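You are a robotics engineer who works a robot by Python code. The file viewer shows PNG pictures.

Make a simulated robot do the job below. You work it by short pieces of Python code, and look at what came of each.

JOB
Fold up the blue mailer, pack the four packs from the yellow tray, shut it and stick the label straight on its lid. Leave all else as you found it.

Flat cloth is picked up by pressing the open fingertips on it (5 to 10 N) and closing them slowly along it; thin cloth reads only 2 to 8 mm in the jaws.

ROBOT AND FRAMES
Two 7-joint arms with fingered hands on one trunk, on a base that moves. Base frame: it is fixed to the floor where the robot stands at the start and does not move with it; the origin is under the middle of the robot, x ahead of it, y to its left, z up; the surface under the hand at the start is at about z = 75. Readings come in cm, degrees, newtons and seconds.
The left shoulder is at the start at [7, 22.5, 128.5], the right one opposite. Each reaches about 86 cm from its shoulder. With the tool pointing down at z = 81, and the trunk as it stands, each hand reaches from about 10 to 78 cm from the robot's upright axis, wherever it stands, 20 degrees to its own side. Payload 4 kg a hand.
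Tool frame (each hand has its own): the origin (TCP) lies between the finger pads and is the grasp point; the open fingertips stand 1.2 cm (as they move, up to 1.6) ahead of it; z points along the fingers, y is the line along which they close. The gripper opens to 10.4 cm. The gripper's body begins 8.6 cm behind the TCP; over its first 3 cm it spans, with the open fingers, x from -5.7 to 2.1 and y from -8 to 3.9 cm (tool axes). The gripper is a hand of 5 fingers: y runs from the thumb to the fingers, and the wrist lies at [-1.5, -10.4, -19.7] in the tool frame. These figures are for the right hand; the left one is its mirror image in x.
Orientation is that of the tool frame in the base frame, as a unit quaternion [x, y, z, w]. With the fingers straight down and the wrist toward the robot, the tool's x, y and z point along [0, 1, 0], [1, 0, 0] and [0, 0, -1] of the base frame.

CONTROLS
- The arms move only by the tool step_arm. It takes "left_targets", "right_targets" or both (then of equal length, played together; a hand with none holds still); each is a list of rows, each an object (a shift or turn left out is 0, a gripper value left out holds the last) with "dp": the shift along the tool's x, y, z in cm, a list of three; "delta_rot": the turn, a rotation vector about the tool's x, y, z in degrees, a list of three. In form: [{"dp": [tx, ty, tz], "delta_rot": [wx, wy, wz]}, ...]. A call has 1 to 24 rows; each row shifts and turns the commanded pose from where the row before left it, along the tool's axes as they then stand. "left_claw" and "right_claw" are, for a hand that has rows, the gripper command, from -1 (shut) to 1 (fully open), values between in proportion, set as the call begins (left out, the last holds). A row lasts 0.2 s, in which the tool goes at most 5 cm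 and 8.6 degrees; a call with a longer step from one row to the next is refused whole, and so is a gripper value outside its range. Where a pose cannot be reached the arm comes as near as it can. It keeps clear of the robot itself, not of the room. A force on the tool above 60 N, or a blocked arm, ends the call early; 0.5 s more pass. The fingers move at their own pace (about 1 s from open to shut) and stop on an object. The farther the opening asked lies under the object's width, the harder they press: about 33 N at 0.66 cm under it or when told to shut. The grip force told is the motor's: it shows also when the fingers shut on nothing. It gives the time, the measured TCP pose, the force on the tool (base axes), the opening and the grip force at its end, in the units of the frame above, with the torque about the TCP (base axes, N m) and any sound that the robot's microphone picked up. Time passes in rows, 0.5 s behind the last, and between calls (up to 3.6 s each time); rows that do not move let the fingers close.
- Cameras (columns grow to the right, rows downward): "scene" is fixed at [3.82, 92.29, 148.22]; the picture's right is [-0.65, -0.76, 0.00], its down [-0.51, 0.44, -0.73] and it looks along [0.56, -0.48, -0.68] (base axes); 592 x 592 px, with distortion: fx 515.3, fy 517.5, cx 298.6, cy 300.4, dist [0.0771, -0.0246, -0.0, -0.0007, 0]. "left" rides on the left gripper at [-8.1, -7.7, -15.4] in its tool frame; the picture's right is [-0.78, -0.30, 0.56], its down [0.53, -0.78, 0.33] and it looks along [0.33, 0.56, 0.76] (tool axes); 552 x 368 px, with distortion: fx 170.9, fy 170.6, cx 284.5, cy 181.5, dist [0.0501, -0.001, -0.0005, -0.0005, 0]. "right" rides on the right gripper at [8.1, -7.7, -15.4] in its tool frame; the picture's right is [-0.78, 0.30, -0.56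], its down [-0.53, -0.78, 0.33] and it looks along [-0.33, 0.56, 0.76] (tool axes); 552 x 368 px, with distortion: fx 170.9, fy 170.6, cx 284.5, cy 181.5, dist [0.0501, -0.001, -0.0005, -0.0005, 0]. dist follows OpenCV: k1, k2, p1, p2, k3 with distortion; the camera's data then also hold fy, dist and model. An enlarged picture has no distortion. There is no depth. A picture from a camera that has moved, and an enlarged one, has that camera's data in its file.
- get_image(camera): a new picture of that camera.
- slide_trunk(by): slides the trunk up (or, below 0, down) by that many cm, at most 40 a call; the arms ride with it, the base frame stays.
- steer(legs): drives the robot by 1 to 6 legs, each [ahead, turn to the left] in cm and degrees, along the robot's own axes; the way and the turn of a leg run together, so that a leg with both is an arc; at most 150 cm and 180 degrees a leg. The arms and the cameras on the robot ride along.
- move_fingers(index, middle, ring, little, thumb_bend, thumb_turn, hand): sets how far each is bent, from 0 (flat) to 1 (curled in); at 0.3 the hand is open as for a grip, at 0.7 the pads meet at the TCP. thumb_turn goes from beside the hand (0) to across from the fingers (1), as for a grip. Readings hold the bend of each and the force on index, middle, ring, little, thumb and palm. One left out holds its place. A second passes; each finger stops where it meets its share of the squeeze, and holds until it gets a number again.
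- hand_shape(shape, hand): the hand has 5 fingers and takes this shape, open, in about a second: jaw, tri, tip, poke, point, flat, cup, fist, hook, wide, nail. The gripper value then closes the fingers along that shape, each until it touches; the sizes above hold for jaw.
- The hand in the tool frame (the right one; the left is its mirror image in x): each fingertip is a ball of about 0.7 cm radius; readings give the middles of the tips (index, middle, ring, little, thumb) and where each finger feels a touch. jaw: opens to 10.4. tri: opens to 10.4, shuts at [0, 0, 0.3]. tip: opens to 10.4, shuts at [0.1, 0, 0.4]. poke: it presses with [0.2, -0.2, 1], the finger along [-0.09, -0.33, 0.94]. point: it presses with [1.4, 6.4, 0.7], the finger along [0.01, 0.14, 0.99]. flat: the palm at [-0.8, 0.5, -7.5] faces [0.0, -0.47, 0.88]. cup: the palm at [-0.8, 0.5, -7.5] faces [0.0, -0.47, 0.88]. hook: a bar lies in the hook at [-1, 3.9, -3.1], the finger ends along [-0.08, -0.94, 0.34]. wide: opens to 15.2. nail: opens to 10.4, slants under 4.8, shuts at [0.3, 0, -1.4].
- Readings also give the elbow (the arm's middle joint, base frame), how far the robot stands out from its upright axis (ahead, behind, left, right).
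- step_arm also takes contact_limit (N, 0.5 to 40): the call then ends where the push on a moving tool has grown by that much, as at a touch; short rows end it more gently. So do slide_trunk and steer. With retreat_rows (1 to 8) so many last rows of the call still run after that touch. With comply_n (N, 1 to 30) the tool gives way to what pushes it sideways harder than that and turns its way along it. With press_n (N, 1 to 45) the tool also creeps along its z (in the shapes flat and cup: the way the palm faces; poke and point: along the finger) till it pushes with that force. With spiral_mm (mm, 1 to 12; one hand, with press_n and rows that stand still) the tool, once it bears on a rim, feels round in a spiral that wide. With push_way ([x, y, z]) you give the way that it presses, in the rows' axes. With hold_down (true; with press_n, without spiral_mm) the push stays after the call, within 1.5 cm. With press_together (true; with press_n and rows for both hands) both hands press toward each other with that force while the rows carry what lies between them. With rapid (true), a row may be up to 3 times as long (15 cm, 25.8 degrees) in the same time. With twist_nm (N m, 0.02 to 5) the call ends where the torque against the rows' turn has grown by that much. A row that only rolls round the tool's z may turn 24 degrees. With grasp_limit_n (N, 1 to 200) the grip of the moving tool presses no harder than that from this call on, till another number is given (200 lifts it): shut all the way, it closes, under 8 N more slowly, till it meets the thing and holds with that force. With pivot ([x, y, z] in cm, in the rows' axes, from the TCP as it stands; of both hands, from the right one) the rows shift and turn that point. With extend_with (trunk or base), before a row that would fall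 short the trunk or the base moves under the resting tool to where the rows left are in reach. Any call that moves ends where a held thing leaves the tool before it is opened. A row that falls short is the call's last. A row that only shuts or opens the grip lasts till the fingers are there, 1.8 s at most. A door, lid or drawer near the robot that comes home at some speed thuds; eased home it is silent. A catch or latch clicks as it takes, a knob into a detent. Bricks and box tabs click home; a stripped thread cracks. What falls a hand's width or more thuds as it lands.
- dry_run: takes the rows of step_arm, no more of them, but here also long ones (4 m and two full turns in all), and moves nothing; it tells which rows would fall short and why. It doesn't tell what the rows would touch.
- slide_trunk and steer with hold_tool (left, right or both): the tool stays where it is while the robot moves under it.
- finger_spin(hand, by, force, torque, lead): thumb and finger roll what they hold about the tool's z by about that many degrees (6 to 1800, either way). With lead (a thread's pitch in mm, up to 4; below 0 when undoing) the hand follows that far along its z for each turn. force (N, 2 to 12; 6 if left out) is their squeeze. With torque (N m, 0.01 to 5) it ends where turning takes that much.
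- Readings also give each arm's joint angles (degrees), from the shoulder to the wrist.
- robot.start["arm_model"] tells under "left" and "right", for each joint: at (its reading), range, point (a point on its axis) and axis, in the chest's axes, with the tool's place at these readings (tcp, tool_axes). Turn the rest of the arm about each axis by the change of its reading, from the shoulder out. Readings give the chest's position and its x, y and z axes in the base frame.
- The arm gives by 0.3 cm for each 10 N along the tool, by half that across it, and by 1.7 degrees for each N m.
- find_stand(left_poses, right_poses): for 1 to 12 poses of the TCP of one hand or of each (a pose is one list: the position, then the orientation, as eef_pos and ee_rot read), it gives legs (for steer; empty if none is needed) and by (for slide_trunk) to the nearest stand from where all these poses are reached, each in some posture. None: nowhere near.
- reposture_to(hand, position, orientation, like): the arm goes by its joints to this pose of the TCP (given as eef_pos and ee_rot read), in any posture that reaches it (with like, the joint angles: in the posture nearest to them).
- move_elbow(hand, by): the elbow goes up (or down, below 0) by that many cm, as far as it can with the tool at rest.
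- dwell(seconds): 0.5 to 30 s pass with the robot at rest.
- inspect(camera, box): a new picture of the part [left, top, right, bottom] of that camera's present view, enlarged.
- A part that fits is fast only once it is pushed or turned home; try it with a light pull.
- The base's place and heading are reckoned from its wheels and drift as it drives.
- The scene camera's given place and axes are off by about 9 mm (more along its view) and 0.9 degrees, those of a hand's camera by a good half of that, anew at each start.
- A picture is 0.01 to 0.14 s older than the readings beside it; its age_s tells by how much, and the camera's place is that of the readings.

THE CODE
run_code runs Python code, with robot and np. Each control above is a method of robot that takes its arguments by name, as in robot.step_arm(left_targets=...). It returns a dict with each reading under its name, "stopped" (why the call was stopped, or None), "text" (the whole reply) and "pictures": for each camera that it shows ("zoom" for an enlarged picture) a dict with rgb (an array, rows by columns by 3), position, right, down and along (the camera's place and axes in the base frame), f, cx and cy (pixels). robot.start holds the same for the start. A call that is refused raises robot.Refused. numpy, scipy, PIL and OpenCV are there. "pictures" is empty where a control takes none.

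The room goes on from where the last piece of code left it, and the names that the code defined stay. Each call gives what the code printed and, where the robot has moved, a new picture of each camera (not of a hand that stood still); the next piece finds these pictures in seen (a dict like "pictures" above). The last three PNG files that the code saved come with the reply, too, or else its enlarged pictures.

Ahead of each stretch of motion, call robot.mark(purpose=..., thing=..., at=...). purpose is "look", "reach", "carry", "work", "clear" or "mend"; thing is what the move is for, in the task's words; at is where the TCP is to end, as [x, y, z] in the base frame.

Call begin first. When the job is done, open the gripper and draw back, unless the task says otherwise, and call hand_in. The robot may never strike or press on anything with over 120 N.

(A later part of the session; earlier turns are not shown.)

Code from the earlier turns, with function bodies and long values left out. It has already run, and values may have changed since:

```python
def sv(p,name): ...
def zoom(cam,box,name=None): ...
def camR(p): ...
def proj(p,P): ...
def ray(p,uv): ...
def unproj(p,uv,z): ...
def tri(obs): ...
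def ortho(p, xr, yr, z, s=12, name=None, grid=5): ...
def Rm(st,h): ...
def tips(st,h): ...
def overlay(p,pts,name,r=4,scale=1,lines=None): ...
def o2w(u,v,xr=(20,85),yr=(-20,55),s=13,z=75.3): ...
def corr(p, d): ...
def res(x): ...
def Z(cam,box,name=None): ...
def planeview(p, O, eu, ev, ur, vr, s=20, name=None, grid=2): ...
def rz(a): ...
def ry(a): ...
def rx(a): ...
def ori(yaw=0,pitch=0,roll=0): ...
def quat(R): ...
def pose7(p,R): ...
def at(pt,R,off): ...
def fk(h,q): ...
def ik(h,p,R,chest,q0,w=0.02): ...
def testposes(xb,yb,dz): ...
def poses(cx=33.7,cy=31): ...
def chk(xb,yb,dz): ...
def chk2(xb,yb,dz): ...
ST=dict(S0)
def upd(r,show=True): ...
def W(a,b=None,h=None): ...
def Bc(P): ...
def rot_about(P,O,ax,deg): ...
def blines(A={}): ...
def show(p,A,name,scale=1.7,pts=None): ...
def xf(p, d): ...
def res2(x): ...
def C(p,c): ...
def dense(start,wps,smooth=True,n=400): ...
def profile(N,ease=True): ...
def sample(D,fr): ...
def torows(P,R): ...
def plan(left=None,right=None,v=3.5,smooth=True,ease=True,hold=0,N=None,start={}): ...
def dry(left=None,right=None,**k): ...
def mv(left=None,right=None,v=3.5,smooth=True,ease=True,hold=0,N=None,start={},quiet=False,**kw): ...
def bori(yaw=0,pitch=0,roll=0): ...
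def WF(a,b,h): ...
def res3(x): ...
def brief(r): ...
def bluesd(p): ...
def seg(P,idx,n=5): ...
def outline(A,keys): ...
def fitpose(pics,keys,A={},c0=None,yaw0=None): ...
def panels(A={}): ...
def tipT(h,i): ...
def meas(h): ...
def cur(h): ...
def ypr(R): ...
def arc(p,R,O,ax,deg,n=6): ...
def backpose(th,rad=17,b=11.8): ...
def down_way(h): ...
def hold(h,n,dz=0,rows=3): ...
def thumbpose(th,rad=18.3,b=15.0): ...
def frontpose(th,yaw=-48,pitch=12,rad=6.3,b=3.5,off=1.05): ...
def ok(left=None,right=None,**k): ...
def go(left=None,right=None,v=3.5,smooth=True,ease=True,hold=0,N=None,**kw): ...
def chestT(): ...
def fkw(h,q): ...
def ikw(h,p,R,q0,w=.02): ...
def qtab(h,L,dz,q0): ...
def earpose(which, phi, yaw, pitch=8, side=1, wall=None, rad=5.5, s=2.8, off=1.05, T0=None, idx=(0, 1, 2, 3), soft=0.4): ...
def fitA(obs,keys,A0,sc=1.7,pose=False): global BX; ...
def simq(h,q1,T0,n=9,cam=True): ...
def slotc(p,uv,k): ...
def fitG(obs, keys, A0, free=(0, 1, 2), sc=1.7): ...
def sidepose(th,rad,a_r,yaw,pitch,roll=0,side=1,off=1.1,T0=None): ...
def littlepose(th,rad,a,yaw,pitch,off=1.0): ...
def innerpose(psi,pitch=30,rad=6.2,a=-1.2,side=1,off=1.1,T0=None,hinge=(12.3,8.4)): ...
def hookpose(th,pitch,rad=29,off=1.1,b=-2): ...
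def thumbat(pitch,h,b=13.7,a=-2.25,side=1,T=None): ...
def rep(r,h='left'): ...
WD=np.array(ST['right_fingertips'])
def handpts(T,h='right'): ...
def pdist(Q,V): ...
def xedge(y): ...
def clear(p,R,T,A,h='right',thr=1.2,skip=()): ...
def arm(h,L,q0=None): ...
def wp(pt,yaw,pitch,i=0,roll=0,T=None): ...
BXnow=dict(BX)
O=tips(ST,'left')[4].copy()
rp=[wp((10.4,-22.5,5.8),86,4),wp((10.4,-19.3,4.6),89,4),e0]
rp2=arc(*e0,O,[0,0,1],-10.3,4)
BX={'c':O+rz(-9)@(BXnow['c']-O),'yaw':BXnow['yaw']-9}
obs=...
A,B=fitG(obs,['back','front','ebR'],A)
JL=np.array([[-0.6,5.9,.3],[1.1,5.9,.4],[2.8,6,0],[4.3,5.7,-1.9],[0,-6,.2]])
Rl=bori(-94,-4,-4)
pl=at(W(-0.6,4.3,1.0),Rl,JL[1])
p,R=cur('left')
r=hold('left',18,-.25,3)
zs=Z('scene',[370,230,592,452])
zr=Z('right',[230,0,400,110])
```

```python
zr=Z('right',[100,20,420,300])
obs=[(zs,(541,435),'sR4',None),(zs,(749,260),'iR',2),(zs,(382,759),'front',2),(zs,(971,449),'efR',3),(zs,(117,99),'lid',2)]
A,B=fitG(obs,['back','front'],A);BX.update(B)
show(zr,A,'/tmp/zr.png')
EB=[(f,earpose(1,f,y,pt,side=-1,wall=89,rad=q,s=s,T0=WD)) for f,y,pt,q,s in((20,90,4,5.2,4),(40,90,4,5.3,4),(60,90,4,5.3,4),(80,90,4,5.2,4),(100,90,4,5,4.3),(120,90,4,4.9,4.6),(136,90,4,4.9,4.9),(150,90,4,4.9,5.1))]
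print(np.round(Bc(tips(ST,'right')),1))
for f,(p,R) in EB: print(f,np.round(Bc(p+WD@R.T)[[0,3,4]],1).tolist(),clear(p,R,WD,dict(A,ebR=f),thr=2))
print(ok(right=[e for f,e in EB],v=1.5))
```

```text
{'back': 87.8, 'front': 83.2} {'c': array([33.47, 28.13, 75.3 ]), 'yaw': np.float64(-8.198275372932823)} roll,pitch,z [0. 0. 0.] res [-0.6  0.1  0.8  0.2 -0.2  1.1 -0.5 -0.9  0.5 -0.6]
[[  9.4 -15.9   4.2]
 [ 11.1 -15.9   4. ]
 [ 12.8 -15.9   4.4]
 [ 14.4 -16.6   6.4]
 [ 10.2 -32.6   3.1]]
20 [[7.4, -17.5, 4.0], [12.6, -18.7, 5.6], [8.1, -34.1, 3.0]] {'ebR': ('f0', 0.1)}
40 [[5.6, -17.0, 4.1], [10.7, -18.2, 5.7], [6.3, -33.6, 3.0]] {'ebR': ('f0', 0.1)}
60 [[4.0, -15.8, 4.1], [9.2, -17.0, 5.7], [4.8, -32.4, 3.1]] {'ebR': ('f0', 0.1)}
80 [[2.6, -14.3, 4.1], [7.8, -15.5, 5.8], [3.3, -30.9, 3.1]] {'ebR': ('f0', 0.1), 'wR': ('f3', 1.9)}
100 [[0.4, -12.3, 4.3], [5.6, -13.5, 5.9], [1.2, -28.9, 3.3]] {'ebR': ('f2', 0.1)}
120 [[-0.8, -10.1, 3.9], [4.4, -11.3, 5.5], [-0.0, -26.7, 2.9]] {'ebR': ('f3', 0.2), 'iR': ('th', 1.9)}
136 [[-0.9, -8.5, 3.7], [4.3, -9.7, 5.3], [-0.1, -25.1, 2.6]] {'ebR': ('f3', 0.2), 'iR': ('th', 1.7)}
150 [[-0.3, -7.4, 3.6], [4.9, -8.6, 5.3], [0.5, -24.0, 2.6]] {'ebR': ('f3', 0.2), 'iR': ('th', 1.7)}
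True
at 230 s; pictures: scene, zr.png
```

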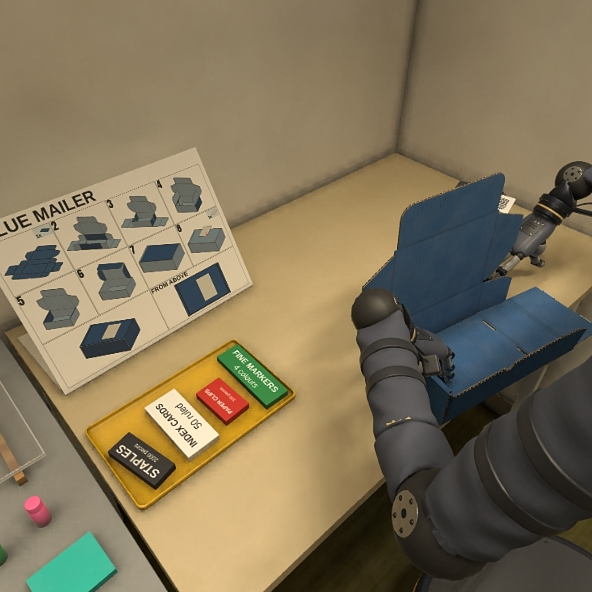

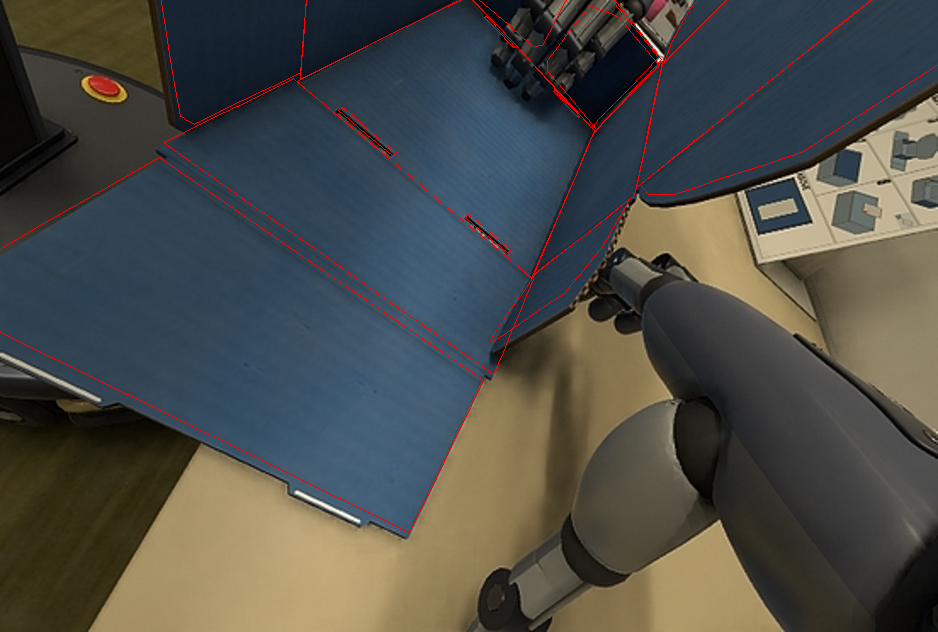

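```python
robot.mark(purpose='work',thing='blue mailer (fold the right back ear in)',at=[float(v) for v in EB[-1][1][0]])
r=go(right=[e for f,e in EB],v=1.5,hold=1);rep(r,'right');print(ST['right_joint angles'])
A.update(ebR=148)
zs=Z('scene',[400,230,592,422]);show(zs,A,'/tmp/zs.png')
zl=Z('left',[110,0,330,180]);show(zl,A,'/tmp/zl.png')
```

```text
* left_still pressing with 18
  * left_touch [None, [1.47, 6.2, 1.1], None, None, None]
  * right_touch [None, None, None, [-4.99, 8.45, -3.81], None]
l p [33.26, 38.94, 76.62] F [-0.4, 0.5, 17.3] M [-1.01, -0.06, -0.02] w 9.57 ff [0.0, 16.8, 0.0, 0.0, 0.0, 0.0] el [12.4, 65.76, 98.9]
r p [31.52, 12.64, 77.06] F [0.1, -0.6, 0.0] M [-0.01, -0.02, 0.04] w 15.16 ff [0.0, 0.0, 0.0, 0.8, 0.1, 0.1] el [5.55, -13.38, 105.7]
['clock: 232.9']
bend [0.14, 0.16, 0.13, 0.0, 0.0, 1.0] tips [[-0.36, -7.47, 3.88], [1.34, -7.42, 3.66], [3.08, -7.47, 4.04], [4.86, -8.01, 6.08], [0.21, -24.12, 2.6]]
[-1.3, 48.5, -30.8, 100.7, 81.1, -53.0, -69.5]
at 234 s; pictures: scene, right, zs.png, zl.png
```

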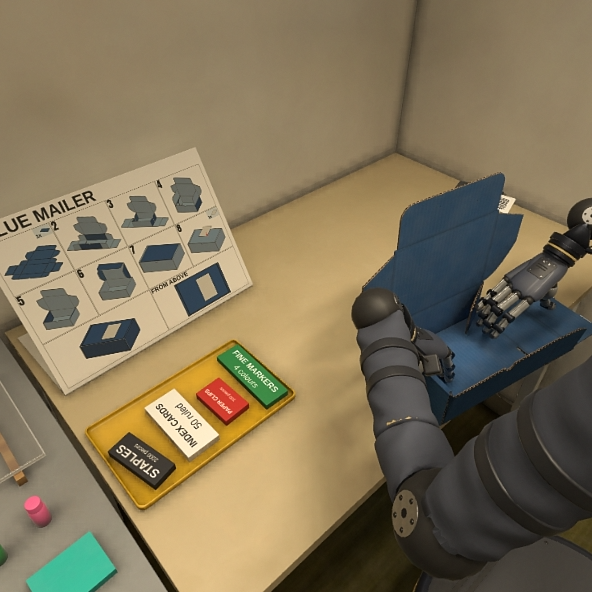

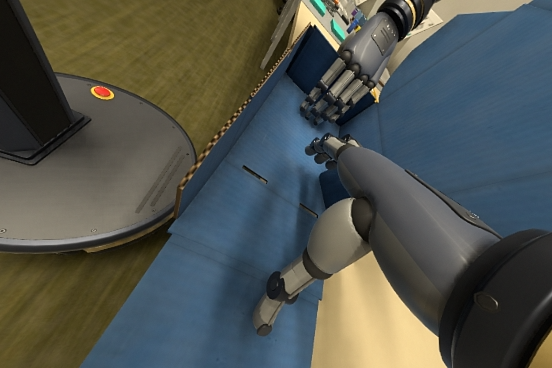

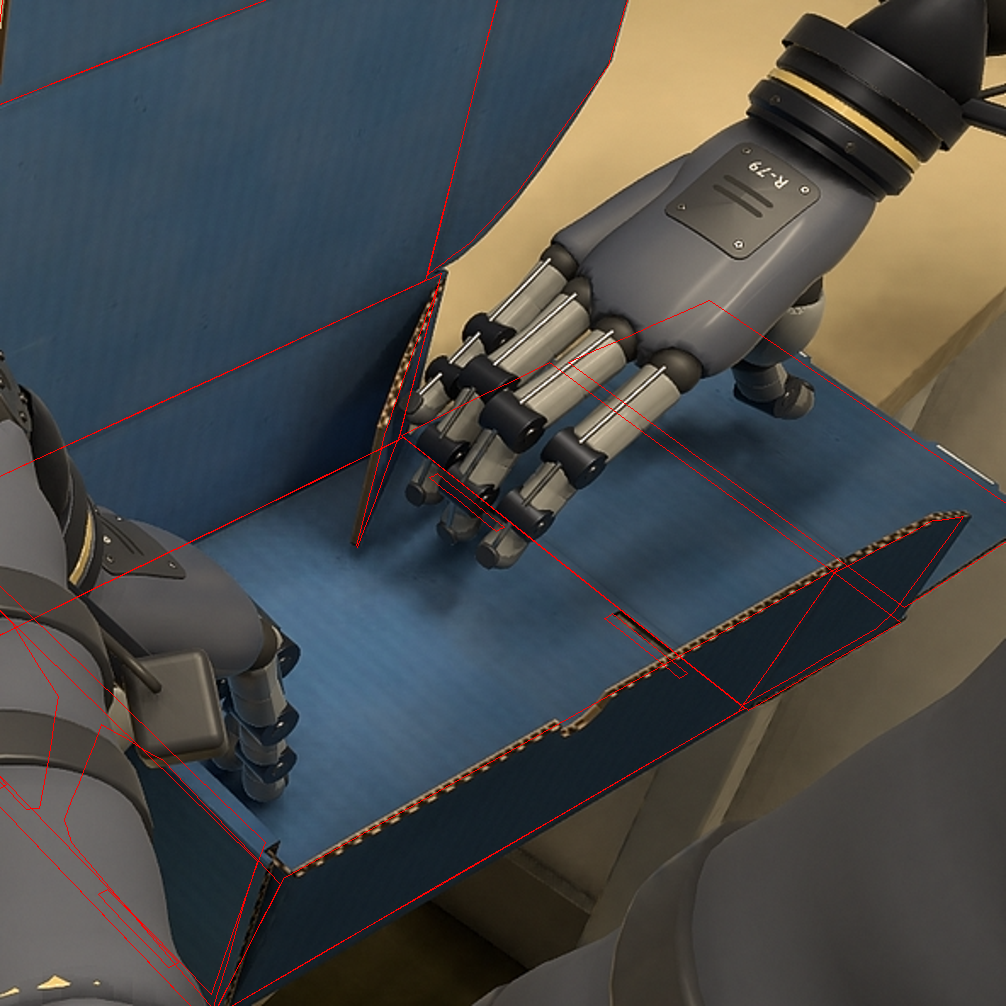

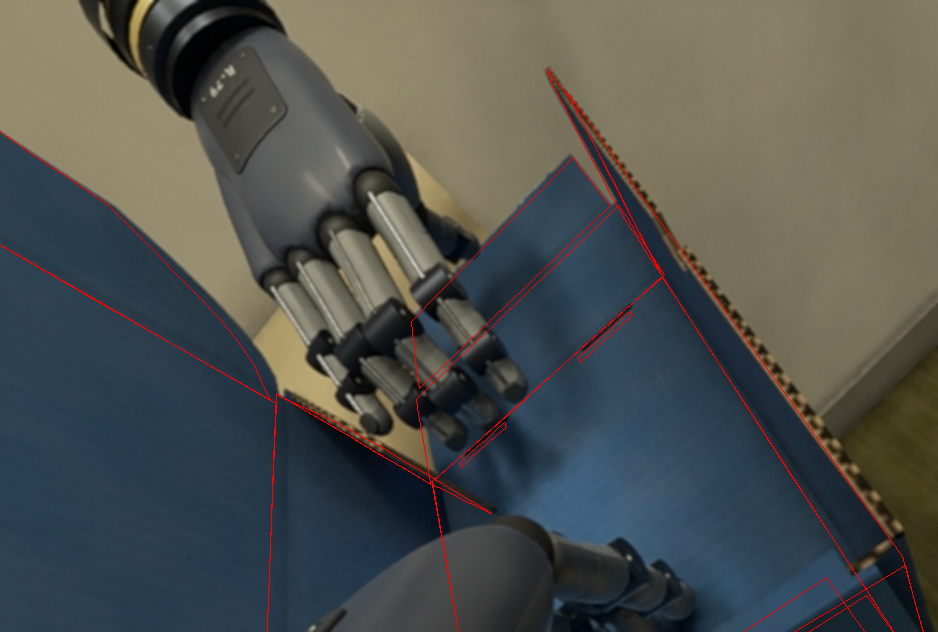

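```python
BX={'c':BX['c']+rz(BX['yaw'])@[0,-.25,0],'yaw':BX['yaw']}
EF=[(f,earpose(-1,f,y,pt,side=-1,wall=w,rad=q_,s=s,T0=WD)) for f,y,pt,q_,s,w in((0,72,4,5.3,4,87),(20,74,4,5.3,4,88),(40,76,4,5.3,4,88),(60,79,4,5.2,4.2,88),(80,82,4,5.2,4.4,88),(100,86,4,5,4.2,87),(120,89,4,5,4,86),(140,90,4,5,4,85),(157,90,4,5,4,85))]
pre=earpose(-1,0,72,4,side=-1,wall=84,rad=5.6,s=4,T0=WD,off=1.9)
last=earpose(1,158,90,4,side=-1,wall=88,rad=4.9,s=5.3,T0=WD)
rp=[wp((-2.8,-12,4.2),90,4),wp((-5,-19.5,4.5),88,4),wp((-8.5,-22.6,4.3),84,4),wp((-13,-21.6,3.8),78,4),wp((-15.3,-18.5,3.3),73,4),pre]
def scan(h,L,T,Af,v=2,thr=1.2,step=1,skip=()):
    rows,paths=plan(**{h:L},v=v);P,Rr=paths[h];n=len(P)
    for i in range(0,n,step):
        Ri=Rr[i] if isinstance(Rr[i],np.ndarray) else Rr[i].as_matrix()
        c=clear(P[i],Ri,T,Af(i/(n-1)) if callable(Af) else Af,h,thr,skip)
        if c: print(i,'/',n-1,np.round(Bc(P[i]+Ri@T[1]),1),c)
scan('right',rp,WD,dict(A,ebR=90),v=2,skip=('ebR',))
for f,(p,R) in EF: print(f,np.round(Bc(p+WD@R.T)[[0,3,4]],1).tolist(),clear(p,R,WD,dict(A,efR=f,ebR=88),thr=1.5))
arm('right',rp[2:]+[e for f,e in EF[::4]])
```

```text
16 / 18 [-13.8 -18.1   2.6] {'efR': ('f3', 1.2)}
17 / 18 [-13.7 -16.7   2. ] {'efR': ('f3', 1.1)}
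18 / 18 [-13.4 -16.    1.8] {'efR': ('f3', 0.9)}
0 [[-13.9, -14.8, 2.4], [-9.4, -17.6, 4.0], [-18.3, -30.9, 1.3]] {'efR': ('f3', -0.2)}
20 [[-12.0, -15.2, 2.5], [-7.4, -17.7, 4.2], [-15.9, -31.3, 1.5]] {'efR': ('f3', -0.2)}
40 [[-9.9, -15.1, 3.0], [-5.2, -17.5, 4.6], [-13.2, -31.4, 2.0]] {'efR': ('f3', -0.2)}
60 [[-7.7, -14.8, 3.9], [-2.8, -17.0, 5.6], [-10.1, -31.3, 2.9]] {'efR': ('f2', -0.0)}
80 [[-5.0, -13.9, 4.6], [-0.0, -15.8, 6.2], [-6.6, -30.4, 3.6]] {'efR': ('f0', 0.1)}
100 [[-3.7, -12.5, 4.5], [1.4, -14.0, 6.1], [-4.1, -29.1, 3.5]] {'efR': ('f0', 0.2), 'ebR': ('f2', 0.1)}
120 [[-3.6, -10.7, 4.4], [1.5, -12.0, 6.0], [-3.2, -27.3, 3.3]] {'efR': ('f0', 0.2), 'ebR': ('f3', -0.9)}
140 [[-4.5, -9.1, 4.3], [0.7, -10.3, 6.0], [-3.7, -25.7, 3.3]] {'efR': ('f0', 0.2), 'ebR': ('f3', 0.5)}
157 [[-5.5, -8.0, 4.2], [-0.4, -9.2, 5.9], [-4.8, -24.6, 3.2]] {'efR': ('f0', 0.2)}
  q [-42  52   7 104  96 -54 -93] e 0.0 el [ -8. -16. 112.] wr [ 19. -13.  97.]
  q [-54  46  11 110  93 -48 -92] e 0.0 el [-13. -14. 114.] wr [ 13. -11.  96.]
  q [-58  41   9 115  85 -41 -86] e 0.0 el [-16. -12. 114.] wr [ 9. -7. 96.]
  q [-54  37   4 116  76 -41 -80] e 0.0 el [-16. -10. 111.] wr [10. -4. 94.]
  q [-52  37   3 116  75 -42 -78] e 0.0 el [-15. -10. 111.] wr [11. -4. 95.]
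  q [-29  44  -3 110  78 -56 -74] e 0.0 el [ -5. -13. 107.] wr [23. -5. 97.]
  q [-19  40 -12 109  71 -62 -72] e 0.0 el [ -2. -10. 104.] wr [26.  1. 96.]
at 236 s; pictures: scene
```

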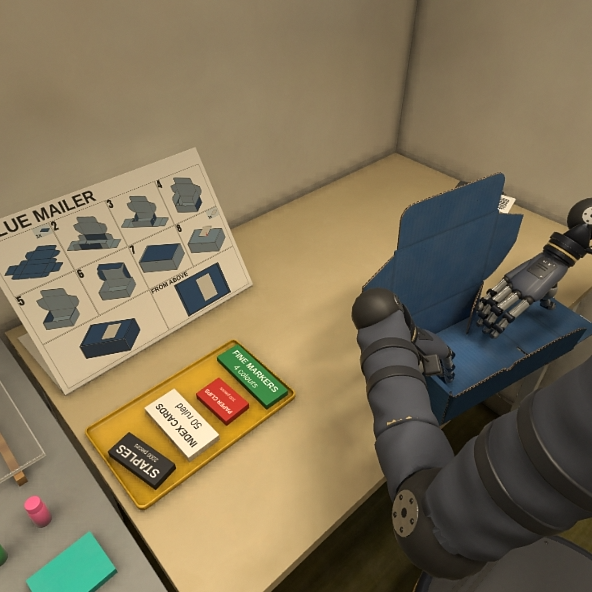

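```python
r=go(right=[last],N=2,ease=False,quiet=True);print(ST['right_finger forces'],ST['right_ft_force'])
robot.mark(purpose='reach',thing='blue mailer (right front ear)',at=[float(v) for v in pre[0]])
r=go(right=rp,v=3);rep(r,'right');print(ST['right_joint angles'])
A.update(ebR=88)
zs=Z('scene',[400,230,592,422]);show(zs,A,'/tmp/zs.png')
zr=Z('right',[230,40,430,240]);show(zr,A,'/tmp/zr.png')
```

```text
[0.0, 0.0, 0.0, 0.6, 0.0, 0.0] [-1.0, -0.1, -0.7]
  * left_still pressing with 18
  * left_touch [None, [1.55, 6.15, 1.08], None, None, None]
l p [33.22, 38.92, 76.63] F [-0.7, 0.2, 17.1] M [-1.07, -0.07, -0.04] w 9.58 ff [0.0, 17.3, 0.1, 0.1, 0.0, 0.1] el [12.4, 65.76, 98.9]
r p [13.38, 7.33, 75.5] F [-0.8, -0.8, -0.5] M [-0.02, -0.05, -0.03] w 15.16 ff [0.0, 0.0, 0.0, 0.1, 0.1, 0.0] el [-3.87, -19.1, 117.22]
['clock: 242.9']
bend [0.14, 0.16, 0.13, 0.0, 0.0, 1.0] tips [[-15.02, -15.25, 2.28], [-13.39, -15.73, 2.08], [-11.75, -16.32, 2.46], [-10.28, -17.6, 4.48], [-19.62, -31.26, 1.07]]
[-45.4, 66.4, -23.9, 115.6, 82.5, -9.9, -67.2]
at 244 s; pictures: scene, right, zs.png, zr.png
```

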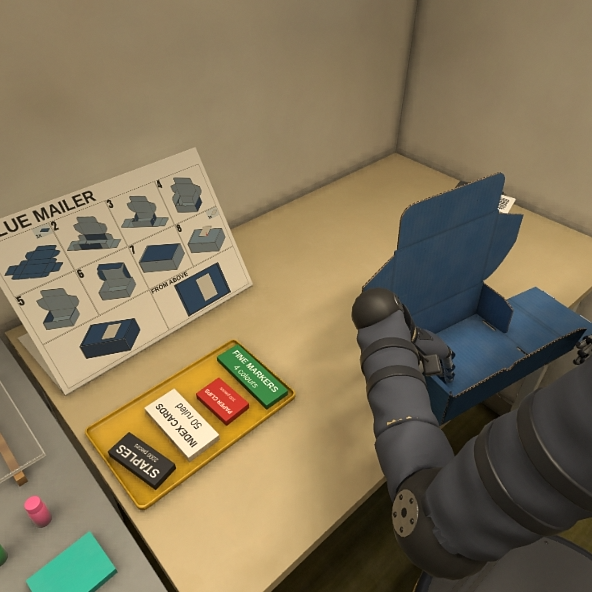

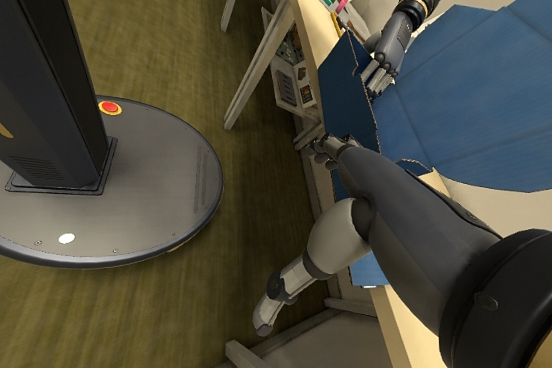

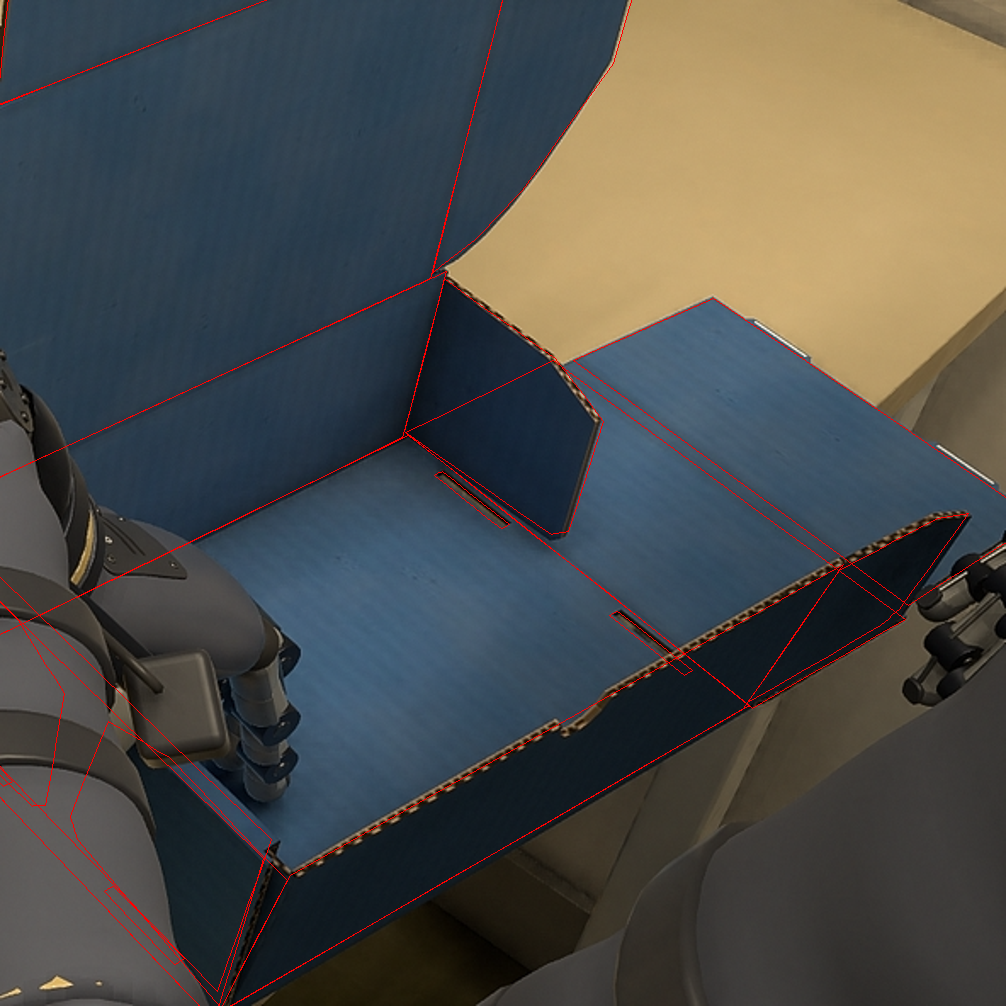

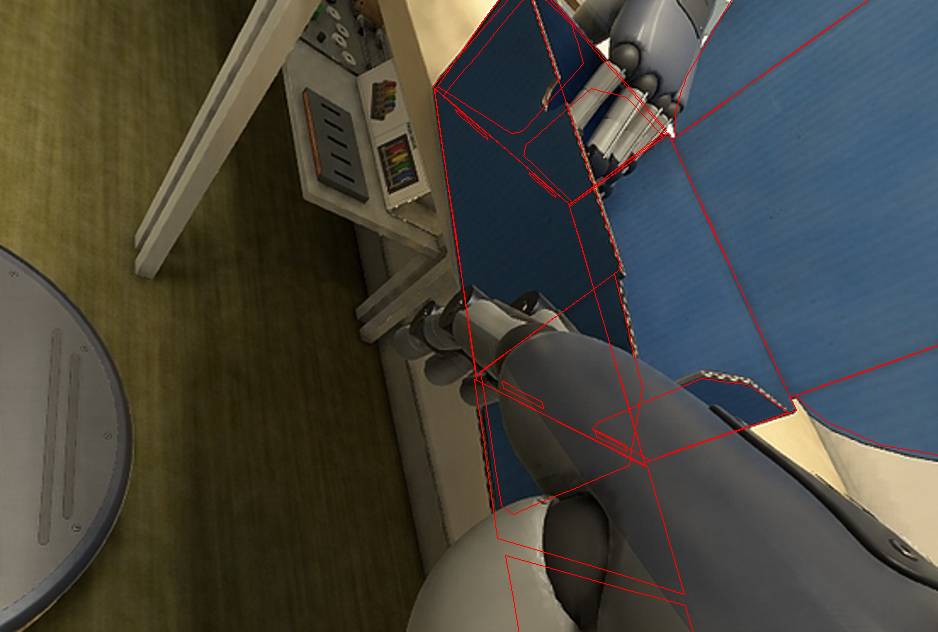

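```python
robot.mark(purpose='mend',thing='right elbow (swung high, wrist near straight)',at=ST['right_eef_pos'])
r=upd(robot.move_elbow(hand='right',by=-16),False);print(ST['right_joint angles'],ST['right_elbow'],r['stopped'])
print(np.round(Bc(tips(ST,'right')),1))
arm('right',[e for f,e in EF[::2]])
print(ok(right=[e for f,e in EF],v=1.5))
```

```text
[-38.3, -7.4, 34.5, 115.7, 56.6, -86.8, -101.6] [-15.42, 13.21, 101.73] None
[[-14.9 -15.1   2.2]
 [-13.3 -15.6   2. ]
 [-11.7 -16.2   2.4]
 [-10.2 -17.5   4.4]
 [-19.6 -31.1   1. ]]
  q [ -37   -7   34  116   55  -87 -100] e 0.0 el [-15.  13. 101.] wr [11. -4. 95.]
  q [-29  -2  32 113  54 -91 -97] e 0.0 el [-11.  10.  99.] wr [16. -5. 95.]
  q [-19   3  27 110  53 -97 -93] e 0.0 el [-6.  7. 97.] wr [23. -5. 97.]
  q [-14   4  21 106  50 -98 -93] e 0.0 el [-2.  7. 96.] wr [27. -2. 97.]
  q [-17   2  18 109  48 -97 -92] e 0.0 el [-4.  9. 96.] wr [26.  1. 96.]
True
at 247 s; pictures: scene
```

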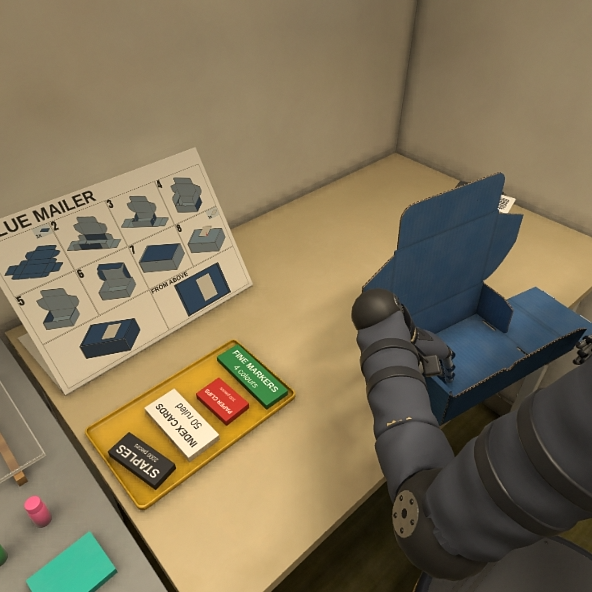

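```python
robot.mark(purpose='work',thing='blue mailer (fold the right front ear in)',at=[float(v) for v in EF[-1][1][0]])
r=go(right=[e for f,e in EF],v=1.6,hold=1);rep(r,'right');print(ST['right_joint angles'])
A.update(efR=157)
zs=Z('scene',[400,230,592,422]);show(zs,A,'/tmp/zs.png')
zl=Z('left',[110,0,330,180]);show(zl,A,'/tmp/zl.png')
```

```text
* left_still pressing with 18
  * left_touch [None, [1.53, 6.21, 1.12], None, None, None]
  * right_touch [[0.95, 8.86, -1.1], None, None, None, None]
l p [33.26, 38.93, 76.61] F [0.2, 1.2, 19.0] M [-1.09, -0.1, -0.01] w 9.61 ff [0.0, 17.8, 0.0, 0.0, 0.0, 0.0] el [12.37, 65.97, 98.43]
r p [26.37, 12.61, 77.51] F [0.1, -0.3, 0.0] M [-0.04, 0.01, -0.08] w 15.16 ff [0.9, 0.1, 0.0, 0.0, 0.0, 0.0] el [-4.63, 1.87, 97.48]
['clock: 250.5']
bend [0.14, 0.16, 0.13, 0.0, 0.0, 1.0] tips [[-5.39, -7.97, 4.31], [-3.63, -7.95, 4.09], [-2.1, -7.98, 4.53], [-0.19, -8.66, 6.58], [-4.96, -24.63, 3.06]]
[-19.5, 14.2, 8.4, 109.2, 57.0, -86.5, -83.8]
at 251 s; pictures: scene, right, zs.png, zl.png
```

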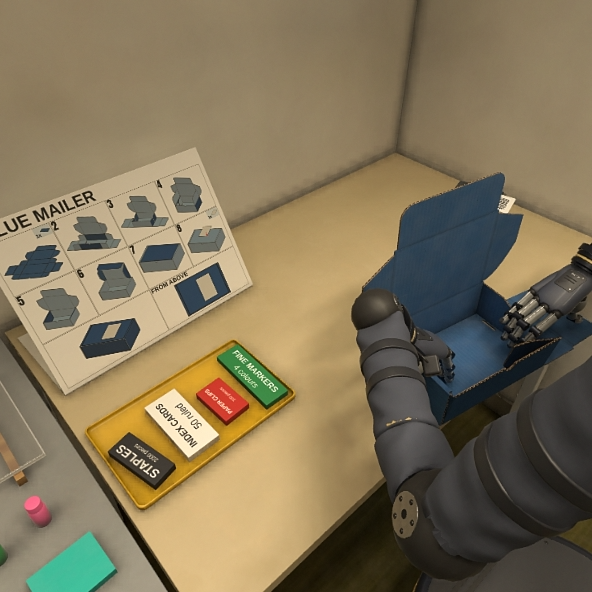

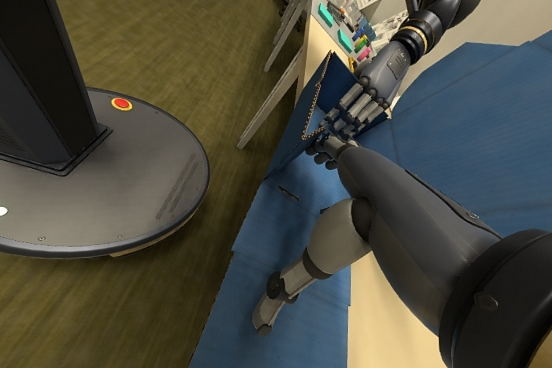

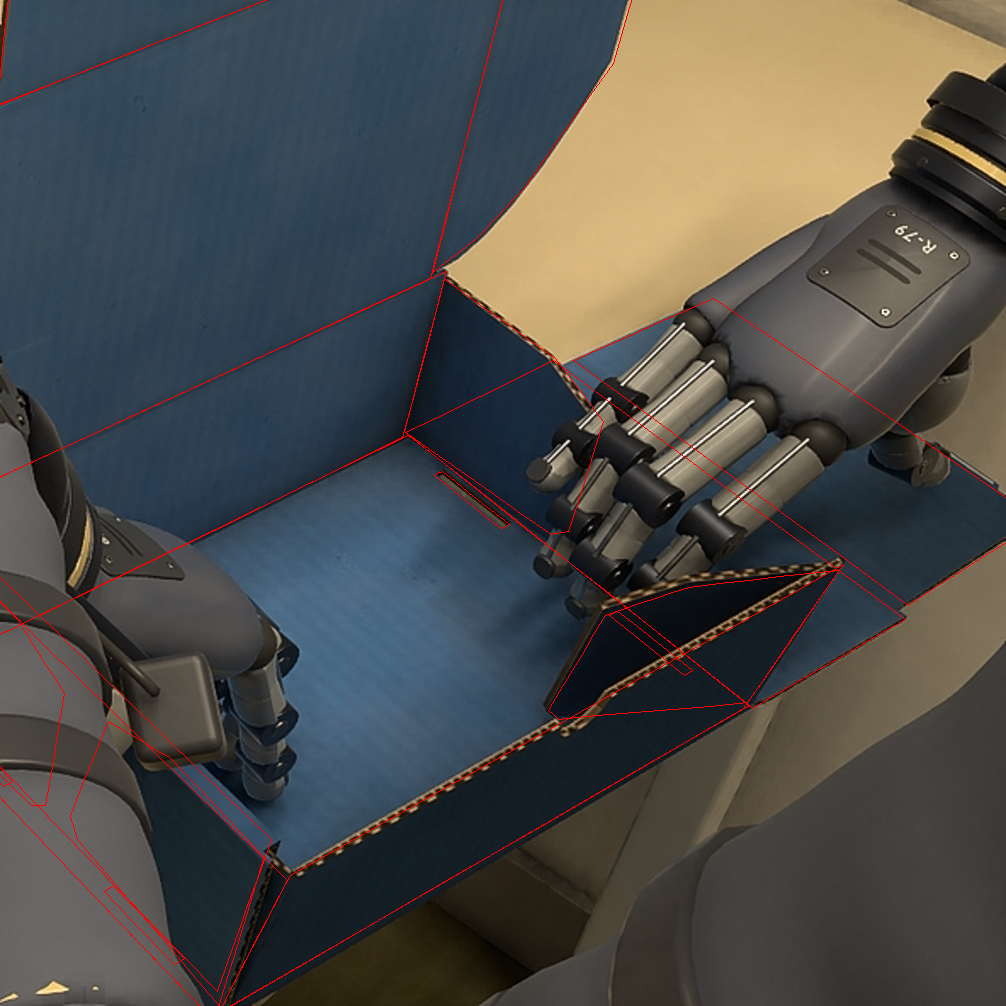

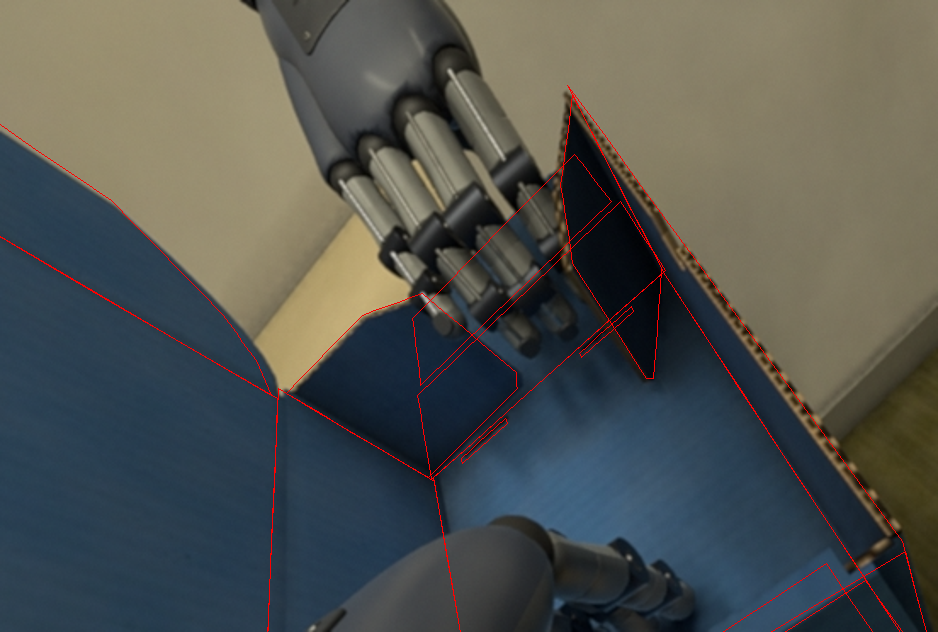

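```python
A.update(efR=88,ebR=88)
def sp(th,rad,a,yaw,pitch,gap=0.,psi=0):
    off=1.1
    for _ in range(3):
        p,R=sidepose(th,rad,a,-yaw,pitch,0,side=-1,off=off,T0=WD)
        P,N=handpts(WD);Q=Bc(p+P[:,:3]@R.T);t=np.radians(th);n=np.array([0,-np.sin(t),-np.cos(t)]);d=np.array([0,-np.cos(t),np.sin(t)])
        q=Q-[0,-12.53,0];m=(Q[:,0]>-7.7-.3*P[:,3])&(q@d<16.8)&(q@d>0)
        off+=gap-((q@n-P[:,3]-(.3 if th<30 else .15))[m]).min()
    return sidepose(th,rad,a,-yaw,pitch,0,side=-1,off=off,T0=WD)
under=sp(0,11,-4.0,52,36,gap=.9)
Tu=Bc(under[0]+WD@under[1].T);print(np.round(Tu,1))
rp=[wp((-5.5,-11.3,5.0),90,4),wp((-6,-16.5,5.3),86,7),wp((-10.5,-20,4.5),74,16),wp((-15,-21,1.5),60,28),wp((Tu[0,0]-6,Tu[0,1]-.5,Tu[0,2]-.2),53,35),under]
scan('right',rp,WD,A,v=2,skip=('efR',))
SA=[(t,sp(t,rad,a,y,pt)) for t,rad,a,y,pt in((0,11,-4,52,36),(12,11,-3.8,54,35),(28,11.4,-3.2,60,33),(46,12.2,-2.2,69,30),(65,13.3,-1.2,79,26),(85,14.3,-.3,88,22))]
for t,(p,R) in SA: print(t,np.round(Bc(p+WD@R.T)[[0,1,3,4]],1).tolist(),clear(p,R,WD,dict(A,oR=t),thr=1.5))
arm('right',rp[1:]+[e for t,e in SA[1:]])
print(ok(right=rp,v=3),ok(right=rp[1::2]+[e for t,e in SA],N=24))
```

```text
[[ -6.5 -19.8  -4.8]
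 [ -5.2 -20.9  -5.3]
 [ -4.  -22.   -4.8]
 [ -3.6 -24.4  -4. ]
 [-14.3 -30.9 -14.4]]
1 / 23 [-3.8 -9.1  4. ] {'ebR': ('f3', 1.1)}
2 / 23 [ -3.7 -10.6   4.4] {'ebR': ('f3', 0.4)}
3 / 23 [ -3.7 -12.5   4.6] {'ebR': ('f3', 0.5)}
22 / 23 [ -6.  -20.9  -5.3] {'iR': ('f1', 1.2)}
23 / 23 [ -5.2 -20.9  -5.3] {'iR': ('f1', 1.1)}
0 [[-6.5, -19.8, -3.9], [-5.2, -20.9, -4.4], [-3.6, -24.4, -3.1], [-14.3, -30.9, -13.5]] {'iR': ('f1', 0.2)}
12 [[-6.4, -22.2, -1.0], [-5.0, -23.2, -1.6], [-3.3, -26.7, -0.2], [-13.9, -33.7, -10.4]] {'iR': ('f1', 0.2)}
28 [[-6.0, -23.2, 3.5], [-4.6, -24.1, 3.0], [-2.4, -27.3, 4.4], [-12.4, -35.7, -5.4]] {'iR': ('f1', 0.2)}
46 [[-5.3, -21.6, 8.0], [-3.7, -22.3, 7.5], [-1.1, -25.1, 9.0], [-9.8, -35.4, -0.1]] {'iR': ('f0', 0.0)}
65 [[-4.5, -19.0, 11.7], [-2.8, -19.4, 11.1], [0.3, -21.6, 12.7], [-6.6, -33.9, 4.5]] {'iR': ('f0', 0.0)}
85 [[-3.7, -14.7, 14.3], [-1.9, -14.9, 13.8], [1.5, -16.5, 15.5], [-3.5, -30.2, 8.2]] {'iR': ('f0', 0.0)}
  q [-24  18  21 106  69 -89 -92] e 0.0 el [-7. -1. 99.] wr [23. -8. 96.]
  q [ -35   11   33  101   80  -86 -103] e 0.0 el [-13.   3. 101.] wr [ 13. -12.  92.]
  q [ -37    1   41   86   92  -85 -121] e 0.0 el [-15.   8. 101.] wr [  2. -12.  84.]
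  q [ -25    2   42   59   96  -85 -137] e 0.0 el [-9.  7. 98.] wr [  1. -10.  75.]
  q [ -19    3   41   58   95  -82 -133] e 0.0 el [-6.  7. 97.] wr [  7. -10.  74.]
  q [ -23    5   41   68   95  -84 -125] e 0.0 el [-8.  6. 98.] wr [  7. -13.  79.]
  q [ -26    8   40   79   94  -87 -115] e 0.0 el [-9.  4. 99.] wr [ 10. -16.  84.]
  q [ -26   12   37   90   91  -91 -105] e 0.0 el [-9.  2. 99.] wr [ 15. -16.  90.]
  q [-24  16  32  99  88 -94 -96] e 0.0 el [-7. -0. 99.] wr [ 20. -14.  95.]
  q [-19  19  25 106  84 -97 -88] e 0.0 el [-4. -1. 99.] wr [ 26. -10. 100.]
True True
at 255 s; pictures: scene
```

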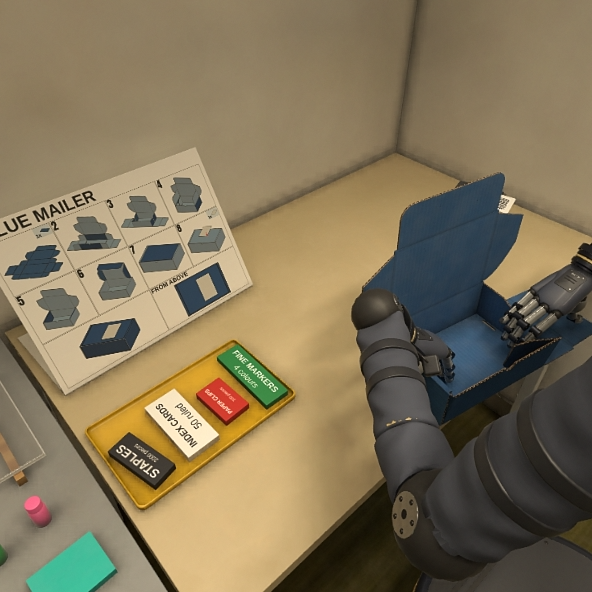

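```python
under=sp(0,11,-3.4,62,36,gap=.8)
Tu=Bc(under[0]+WD@under[1].T);print(np.round(Tu,1))
rp=[wp((-5.8,-11.3,5.2),90,4),wp((-6.2,-16.5,5.4),86,7),wp((-10.8,-19.5,4.2),77,16),wp((-15,-20.5,0.5),67,27),wp((Tu[0,0]-6.5,Tu[0,1]-.3,Tu[0,2]-.1),63,35),under]
scan('right',rp,WD,A,v=2,skip=('efR',))
SA=[(t,sp(t,rad,a,y,pt)) for t,rad,a,y,pt in((0,11,-3.4,62,36),(12,11,-3.3,63,35),(28,11.4,-3,67,33),(46,12.2,-2.2,73,30),(65,13.3,-1.2,81,26),(85,14.3,-.3,88,22))]
for t,(p,R) in SA: print(t,np.round(Bc(p+WD@R.T)[[0,1,3,4]],1).tolist(),clear(p,R,WD,dict(A,oR=t),thr=1.5))
robot.mark(purpose='reach',thing='blue mailer (under the right side wall)',at=[float(v) for v in under[0]])
r=go(right=rp,v=3,hold=1);rep(r,'right');print(ST['right_joint angles'])
zs=Z('scene',[400,230,592,422]);show(zs,A,'/tmp/zs.png')
zr=Z('right',[200,20,450,240]);show(zr,A,'/tmp/zr.png')
```

```text
[[ -6.3 -20.3  -4.7]
 [ -4.8 -21.1  -5.2]
 [ -3.4 -22.   -4.8]
 [ -2.6 -24.3  -4. ]
 [-12.  -32.6 -14.4]]
2 / 21 [ -4.  -10.5   4.6] {'ebR': ('f3', 0.7)}
3 / 21 [ -4.1 -12.5   4.8] {'ebR': ('f3', 0.7)}
19 / 21 [ -7.2 -21.2  -5.3] {'iR': ('f2', 1.1)}
20 / 21 [ -5.6 -21.1  -5.2] {'iR': ('f1', 1.0)}
21 / 21 [ -4.8 -21.1  -5.2] {'iR': ('f1', 1.0), 'table': ('f3', 0.9)}
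0 [[-6.3, -20.3, -3.9], [-4.8, -21.1, -4.4], [-2.6, -24.3, -3.2], [-12.0, -32.6, -13.6]] {'iR': ('f1', 0.2), 'table': ('f3', 0.9)}
12 [[-6.2, -22.2, -1.0], [-4.7, -23.0, -1.5], [-2.4, -26.2, -0.2], [-11.8, -34.7, -10.4]] {'iR': ('f1', 0.2), 'table': ('f3', 1.1)}
28 [[-6.0, -23.1, 3.5], [-4.5, -23.8, 3.0], [-2.0, -26.8, 4.3], [-10.8, -36.3, -5.4]] {'iR': ('f1', 0.2)}
46 [[-5.4, -21.6, 8.0], [-3.7, -22.2, 7.5], [-0.9, -24.8, 9.0], [-8.9, -35.7, -0.1]] {'iR': ('f0', 0.0)}
65 [[-4.5, -19.0, 11.7], [-2.8, -19.4, 11.1], [0.4, -21.5, 12.7], [-6.1, -33.9, 4.5]] {'iR': ('f0', 0.0)}
85 [[-3.7, -14.7, 14.3], [-1.9, -14.9, 13.8], [1.5, -16.5, 15.5], [-3.5, -30.2, 8.2]] {'iR': ('f0', 0.0)}
  * left_still pressing with 18
  * left_touch [None, [1.5, 6.17, 1.14], None, None, None]
l p [33.25, 38.92, 76.61] F [-0.2, 2.2, 18.3] M [-1.06, -0.08, 0.01] w 9.62 ff [0.0, 17.2, 0.1, 0.0, 0.1, 0.0] el [12.26, 66.08, 98.51]
r p [21.51, 3.62, 64.67] F [-0.5, -0.3, -1.1] M [-0.01, 0.04, 0.0] w 15.16 ff [0.1, 0.0, 0.0, 0.0, 0.0, 0.0] el [-3.41, 1.04, 97.64]
['clock: 260.6']
bend [0.14, 0.16, 0.13, 0.0, 0.0, 1.0] tips [[-6.16, -20.3, -4.68], [-4.54, -20.97, -4.74], [-3.31, -21.91, -4.37], [-2.39, -24.26, -2.97], [-12.03, -32.46, -14.37]]
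[-17.3, 14.9, 25.6, 50.6, 103.3, -82.0, -135.0]
at 261 s; pictures: scene, right, zs.png, zr.png
```

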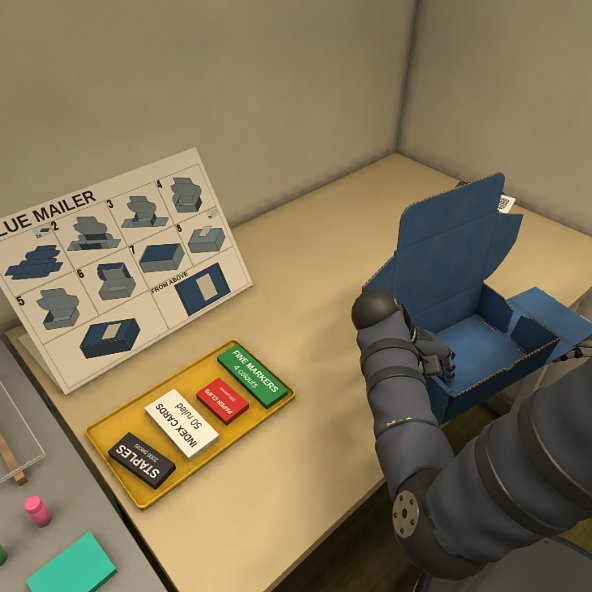

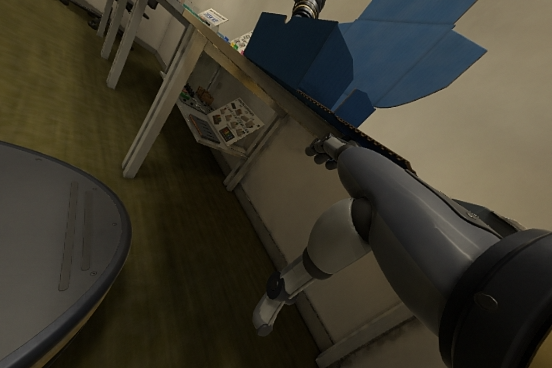

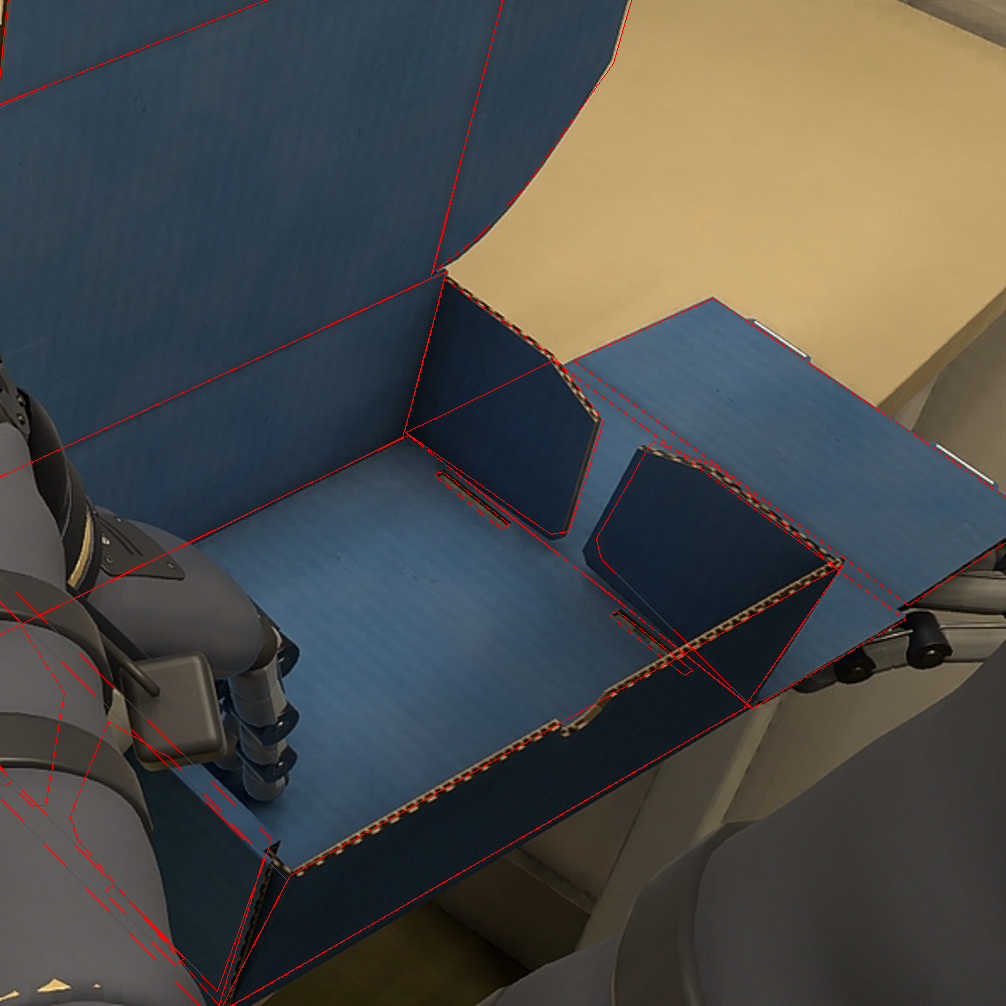

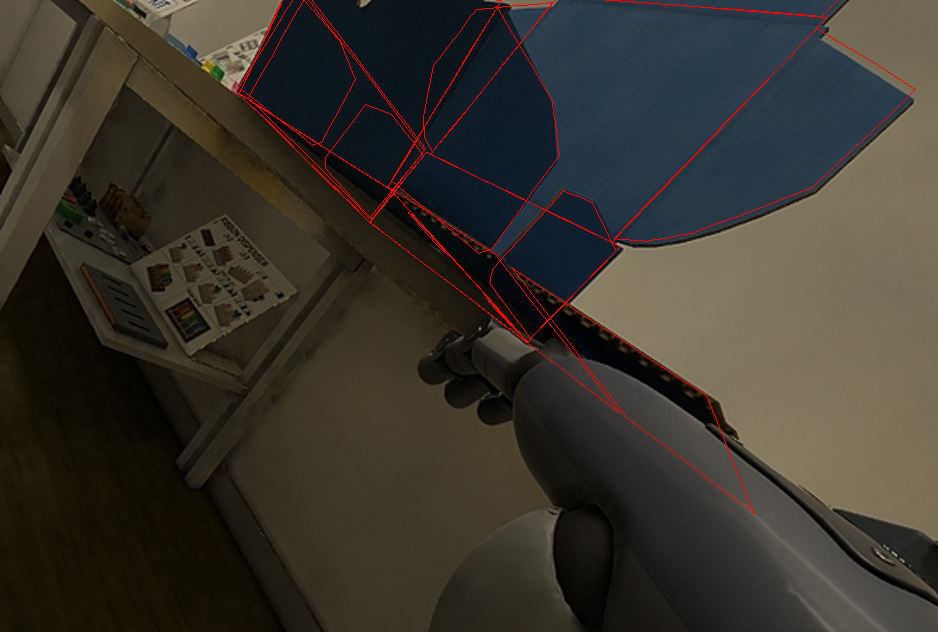

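```python
WD=np.array(ST['right_fingertips']);print(WD.tolist())
SA=[(t,sp(t,rad,a,y,pt)) for t,rad,a,y,pt in((0,11,-3.5,62,36),(12,11,-3.5,63,35),(28,11.4,-3.1,67,33),(46,12.2,-2.2,73,30),(65,13.3,-1.2,81,26),(86,14.3,-.3,88,22))]
robot.mark(purpose='work',thing='blue mailer (fold the right side wall up)',at=[float(v) for v in SA[-1][1][0]])
r=go(right=[e for t,e in SA],v=1.7,hold=1);rep(r,'right');print(ST['right_joint angles'])
A.update(oR=86,efR=90,ebR=90)
zs=Z('scene',[400,210,592,402]);show(zs,A,'/tmp/zs.png')
zl=Z('left',[110,0,330,180]);show(zl,A,'/tmp/zl.png')
```

```text
[[0.59, 8.19, -1.43], [-1.15, 8.29, -1.29], [-2.68, 8.3, -1.74], [-4.59, 7.77, -3.84], [0.12, -8.42, -1.46]]
  * left_still pressing with 18
  * left_touch [None, [1.49, 6.25, 1.15], None, None, None]
  * right_touch [[0.96, 8.94, -0.99], None, None, None, None]
l p [33.26, 38.92, 76.62] F [-0.4, 1.8, 18.2] M [-1.08, -0.05, 0.0] w 9.62 ff [0.0, 17.5, 0.0, 0.0, 0.1, 0.0] el [12.54, 65.66, 98.63]
r p [27.17, 6.86, 85.0] F [0.0, -1.2, -0.1] M [0.02, -0.06, 0.05] w 15.16 ff [0.8, 0.0, 0.0, 0.1, 0.0, 0.1] el [-4.94, -7.14, 101.98]
['clock: 265.6']
bend [0.14, 0.16, 0.13, 0.0, 0.0, 1.0] tips [[-3.55, -14.6, 14.11], [-1.75, -14.6, 14.13], [-0.28, -14.76, 14.43], [1.59, -16.11, 16.17], [-3.61, -30.04, 7.89]]
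[-23.2, 30.8, 16.2, 105.2, 93.5, -83.6, -88.3]
at 266 s; pictures: scene, right, zs.png, zl.png
```

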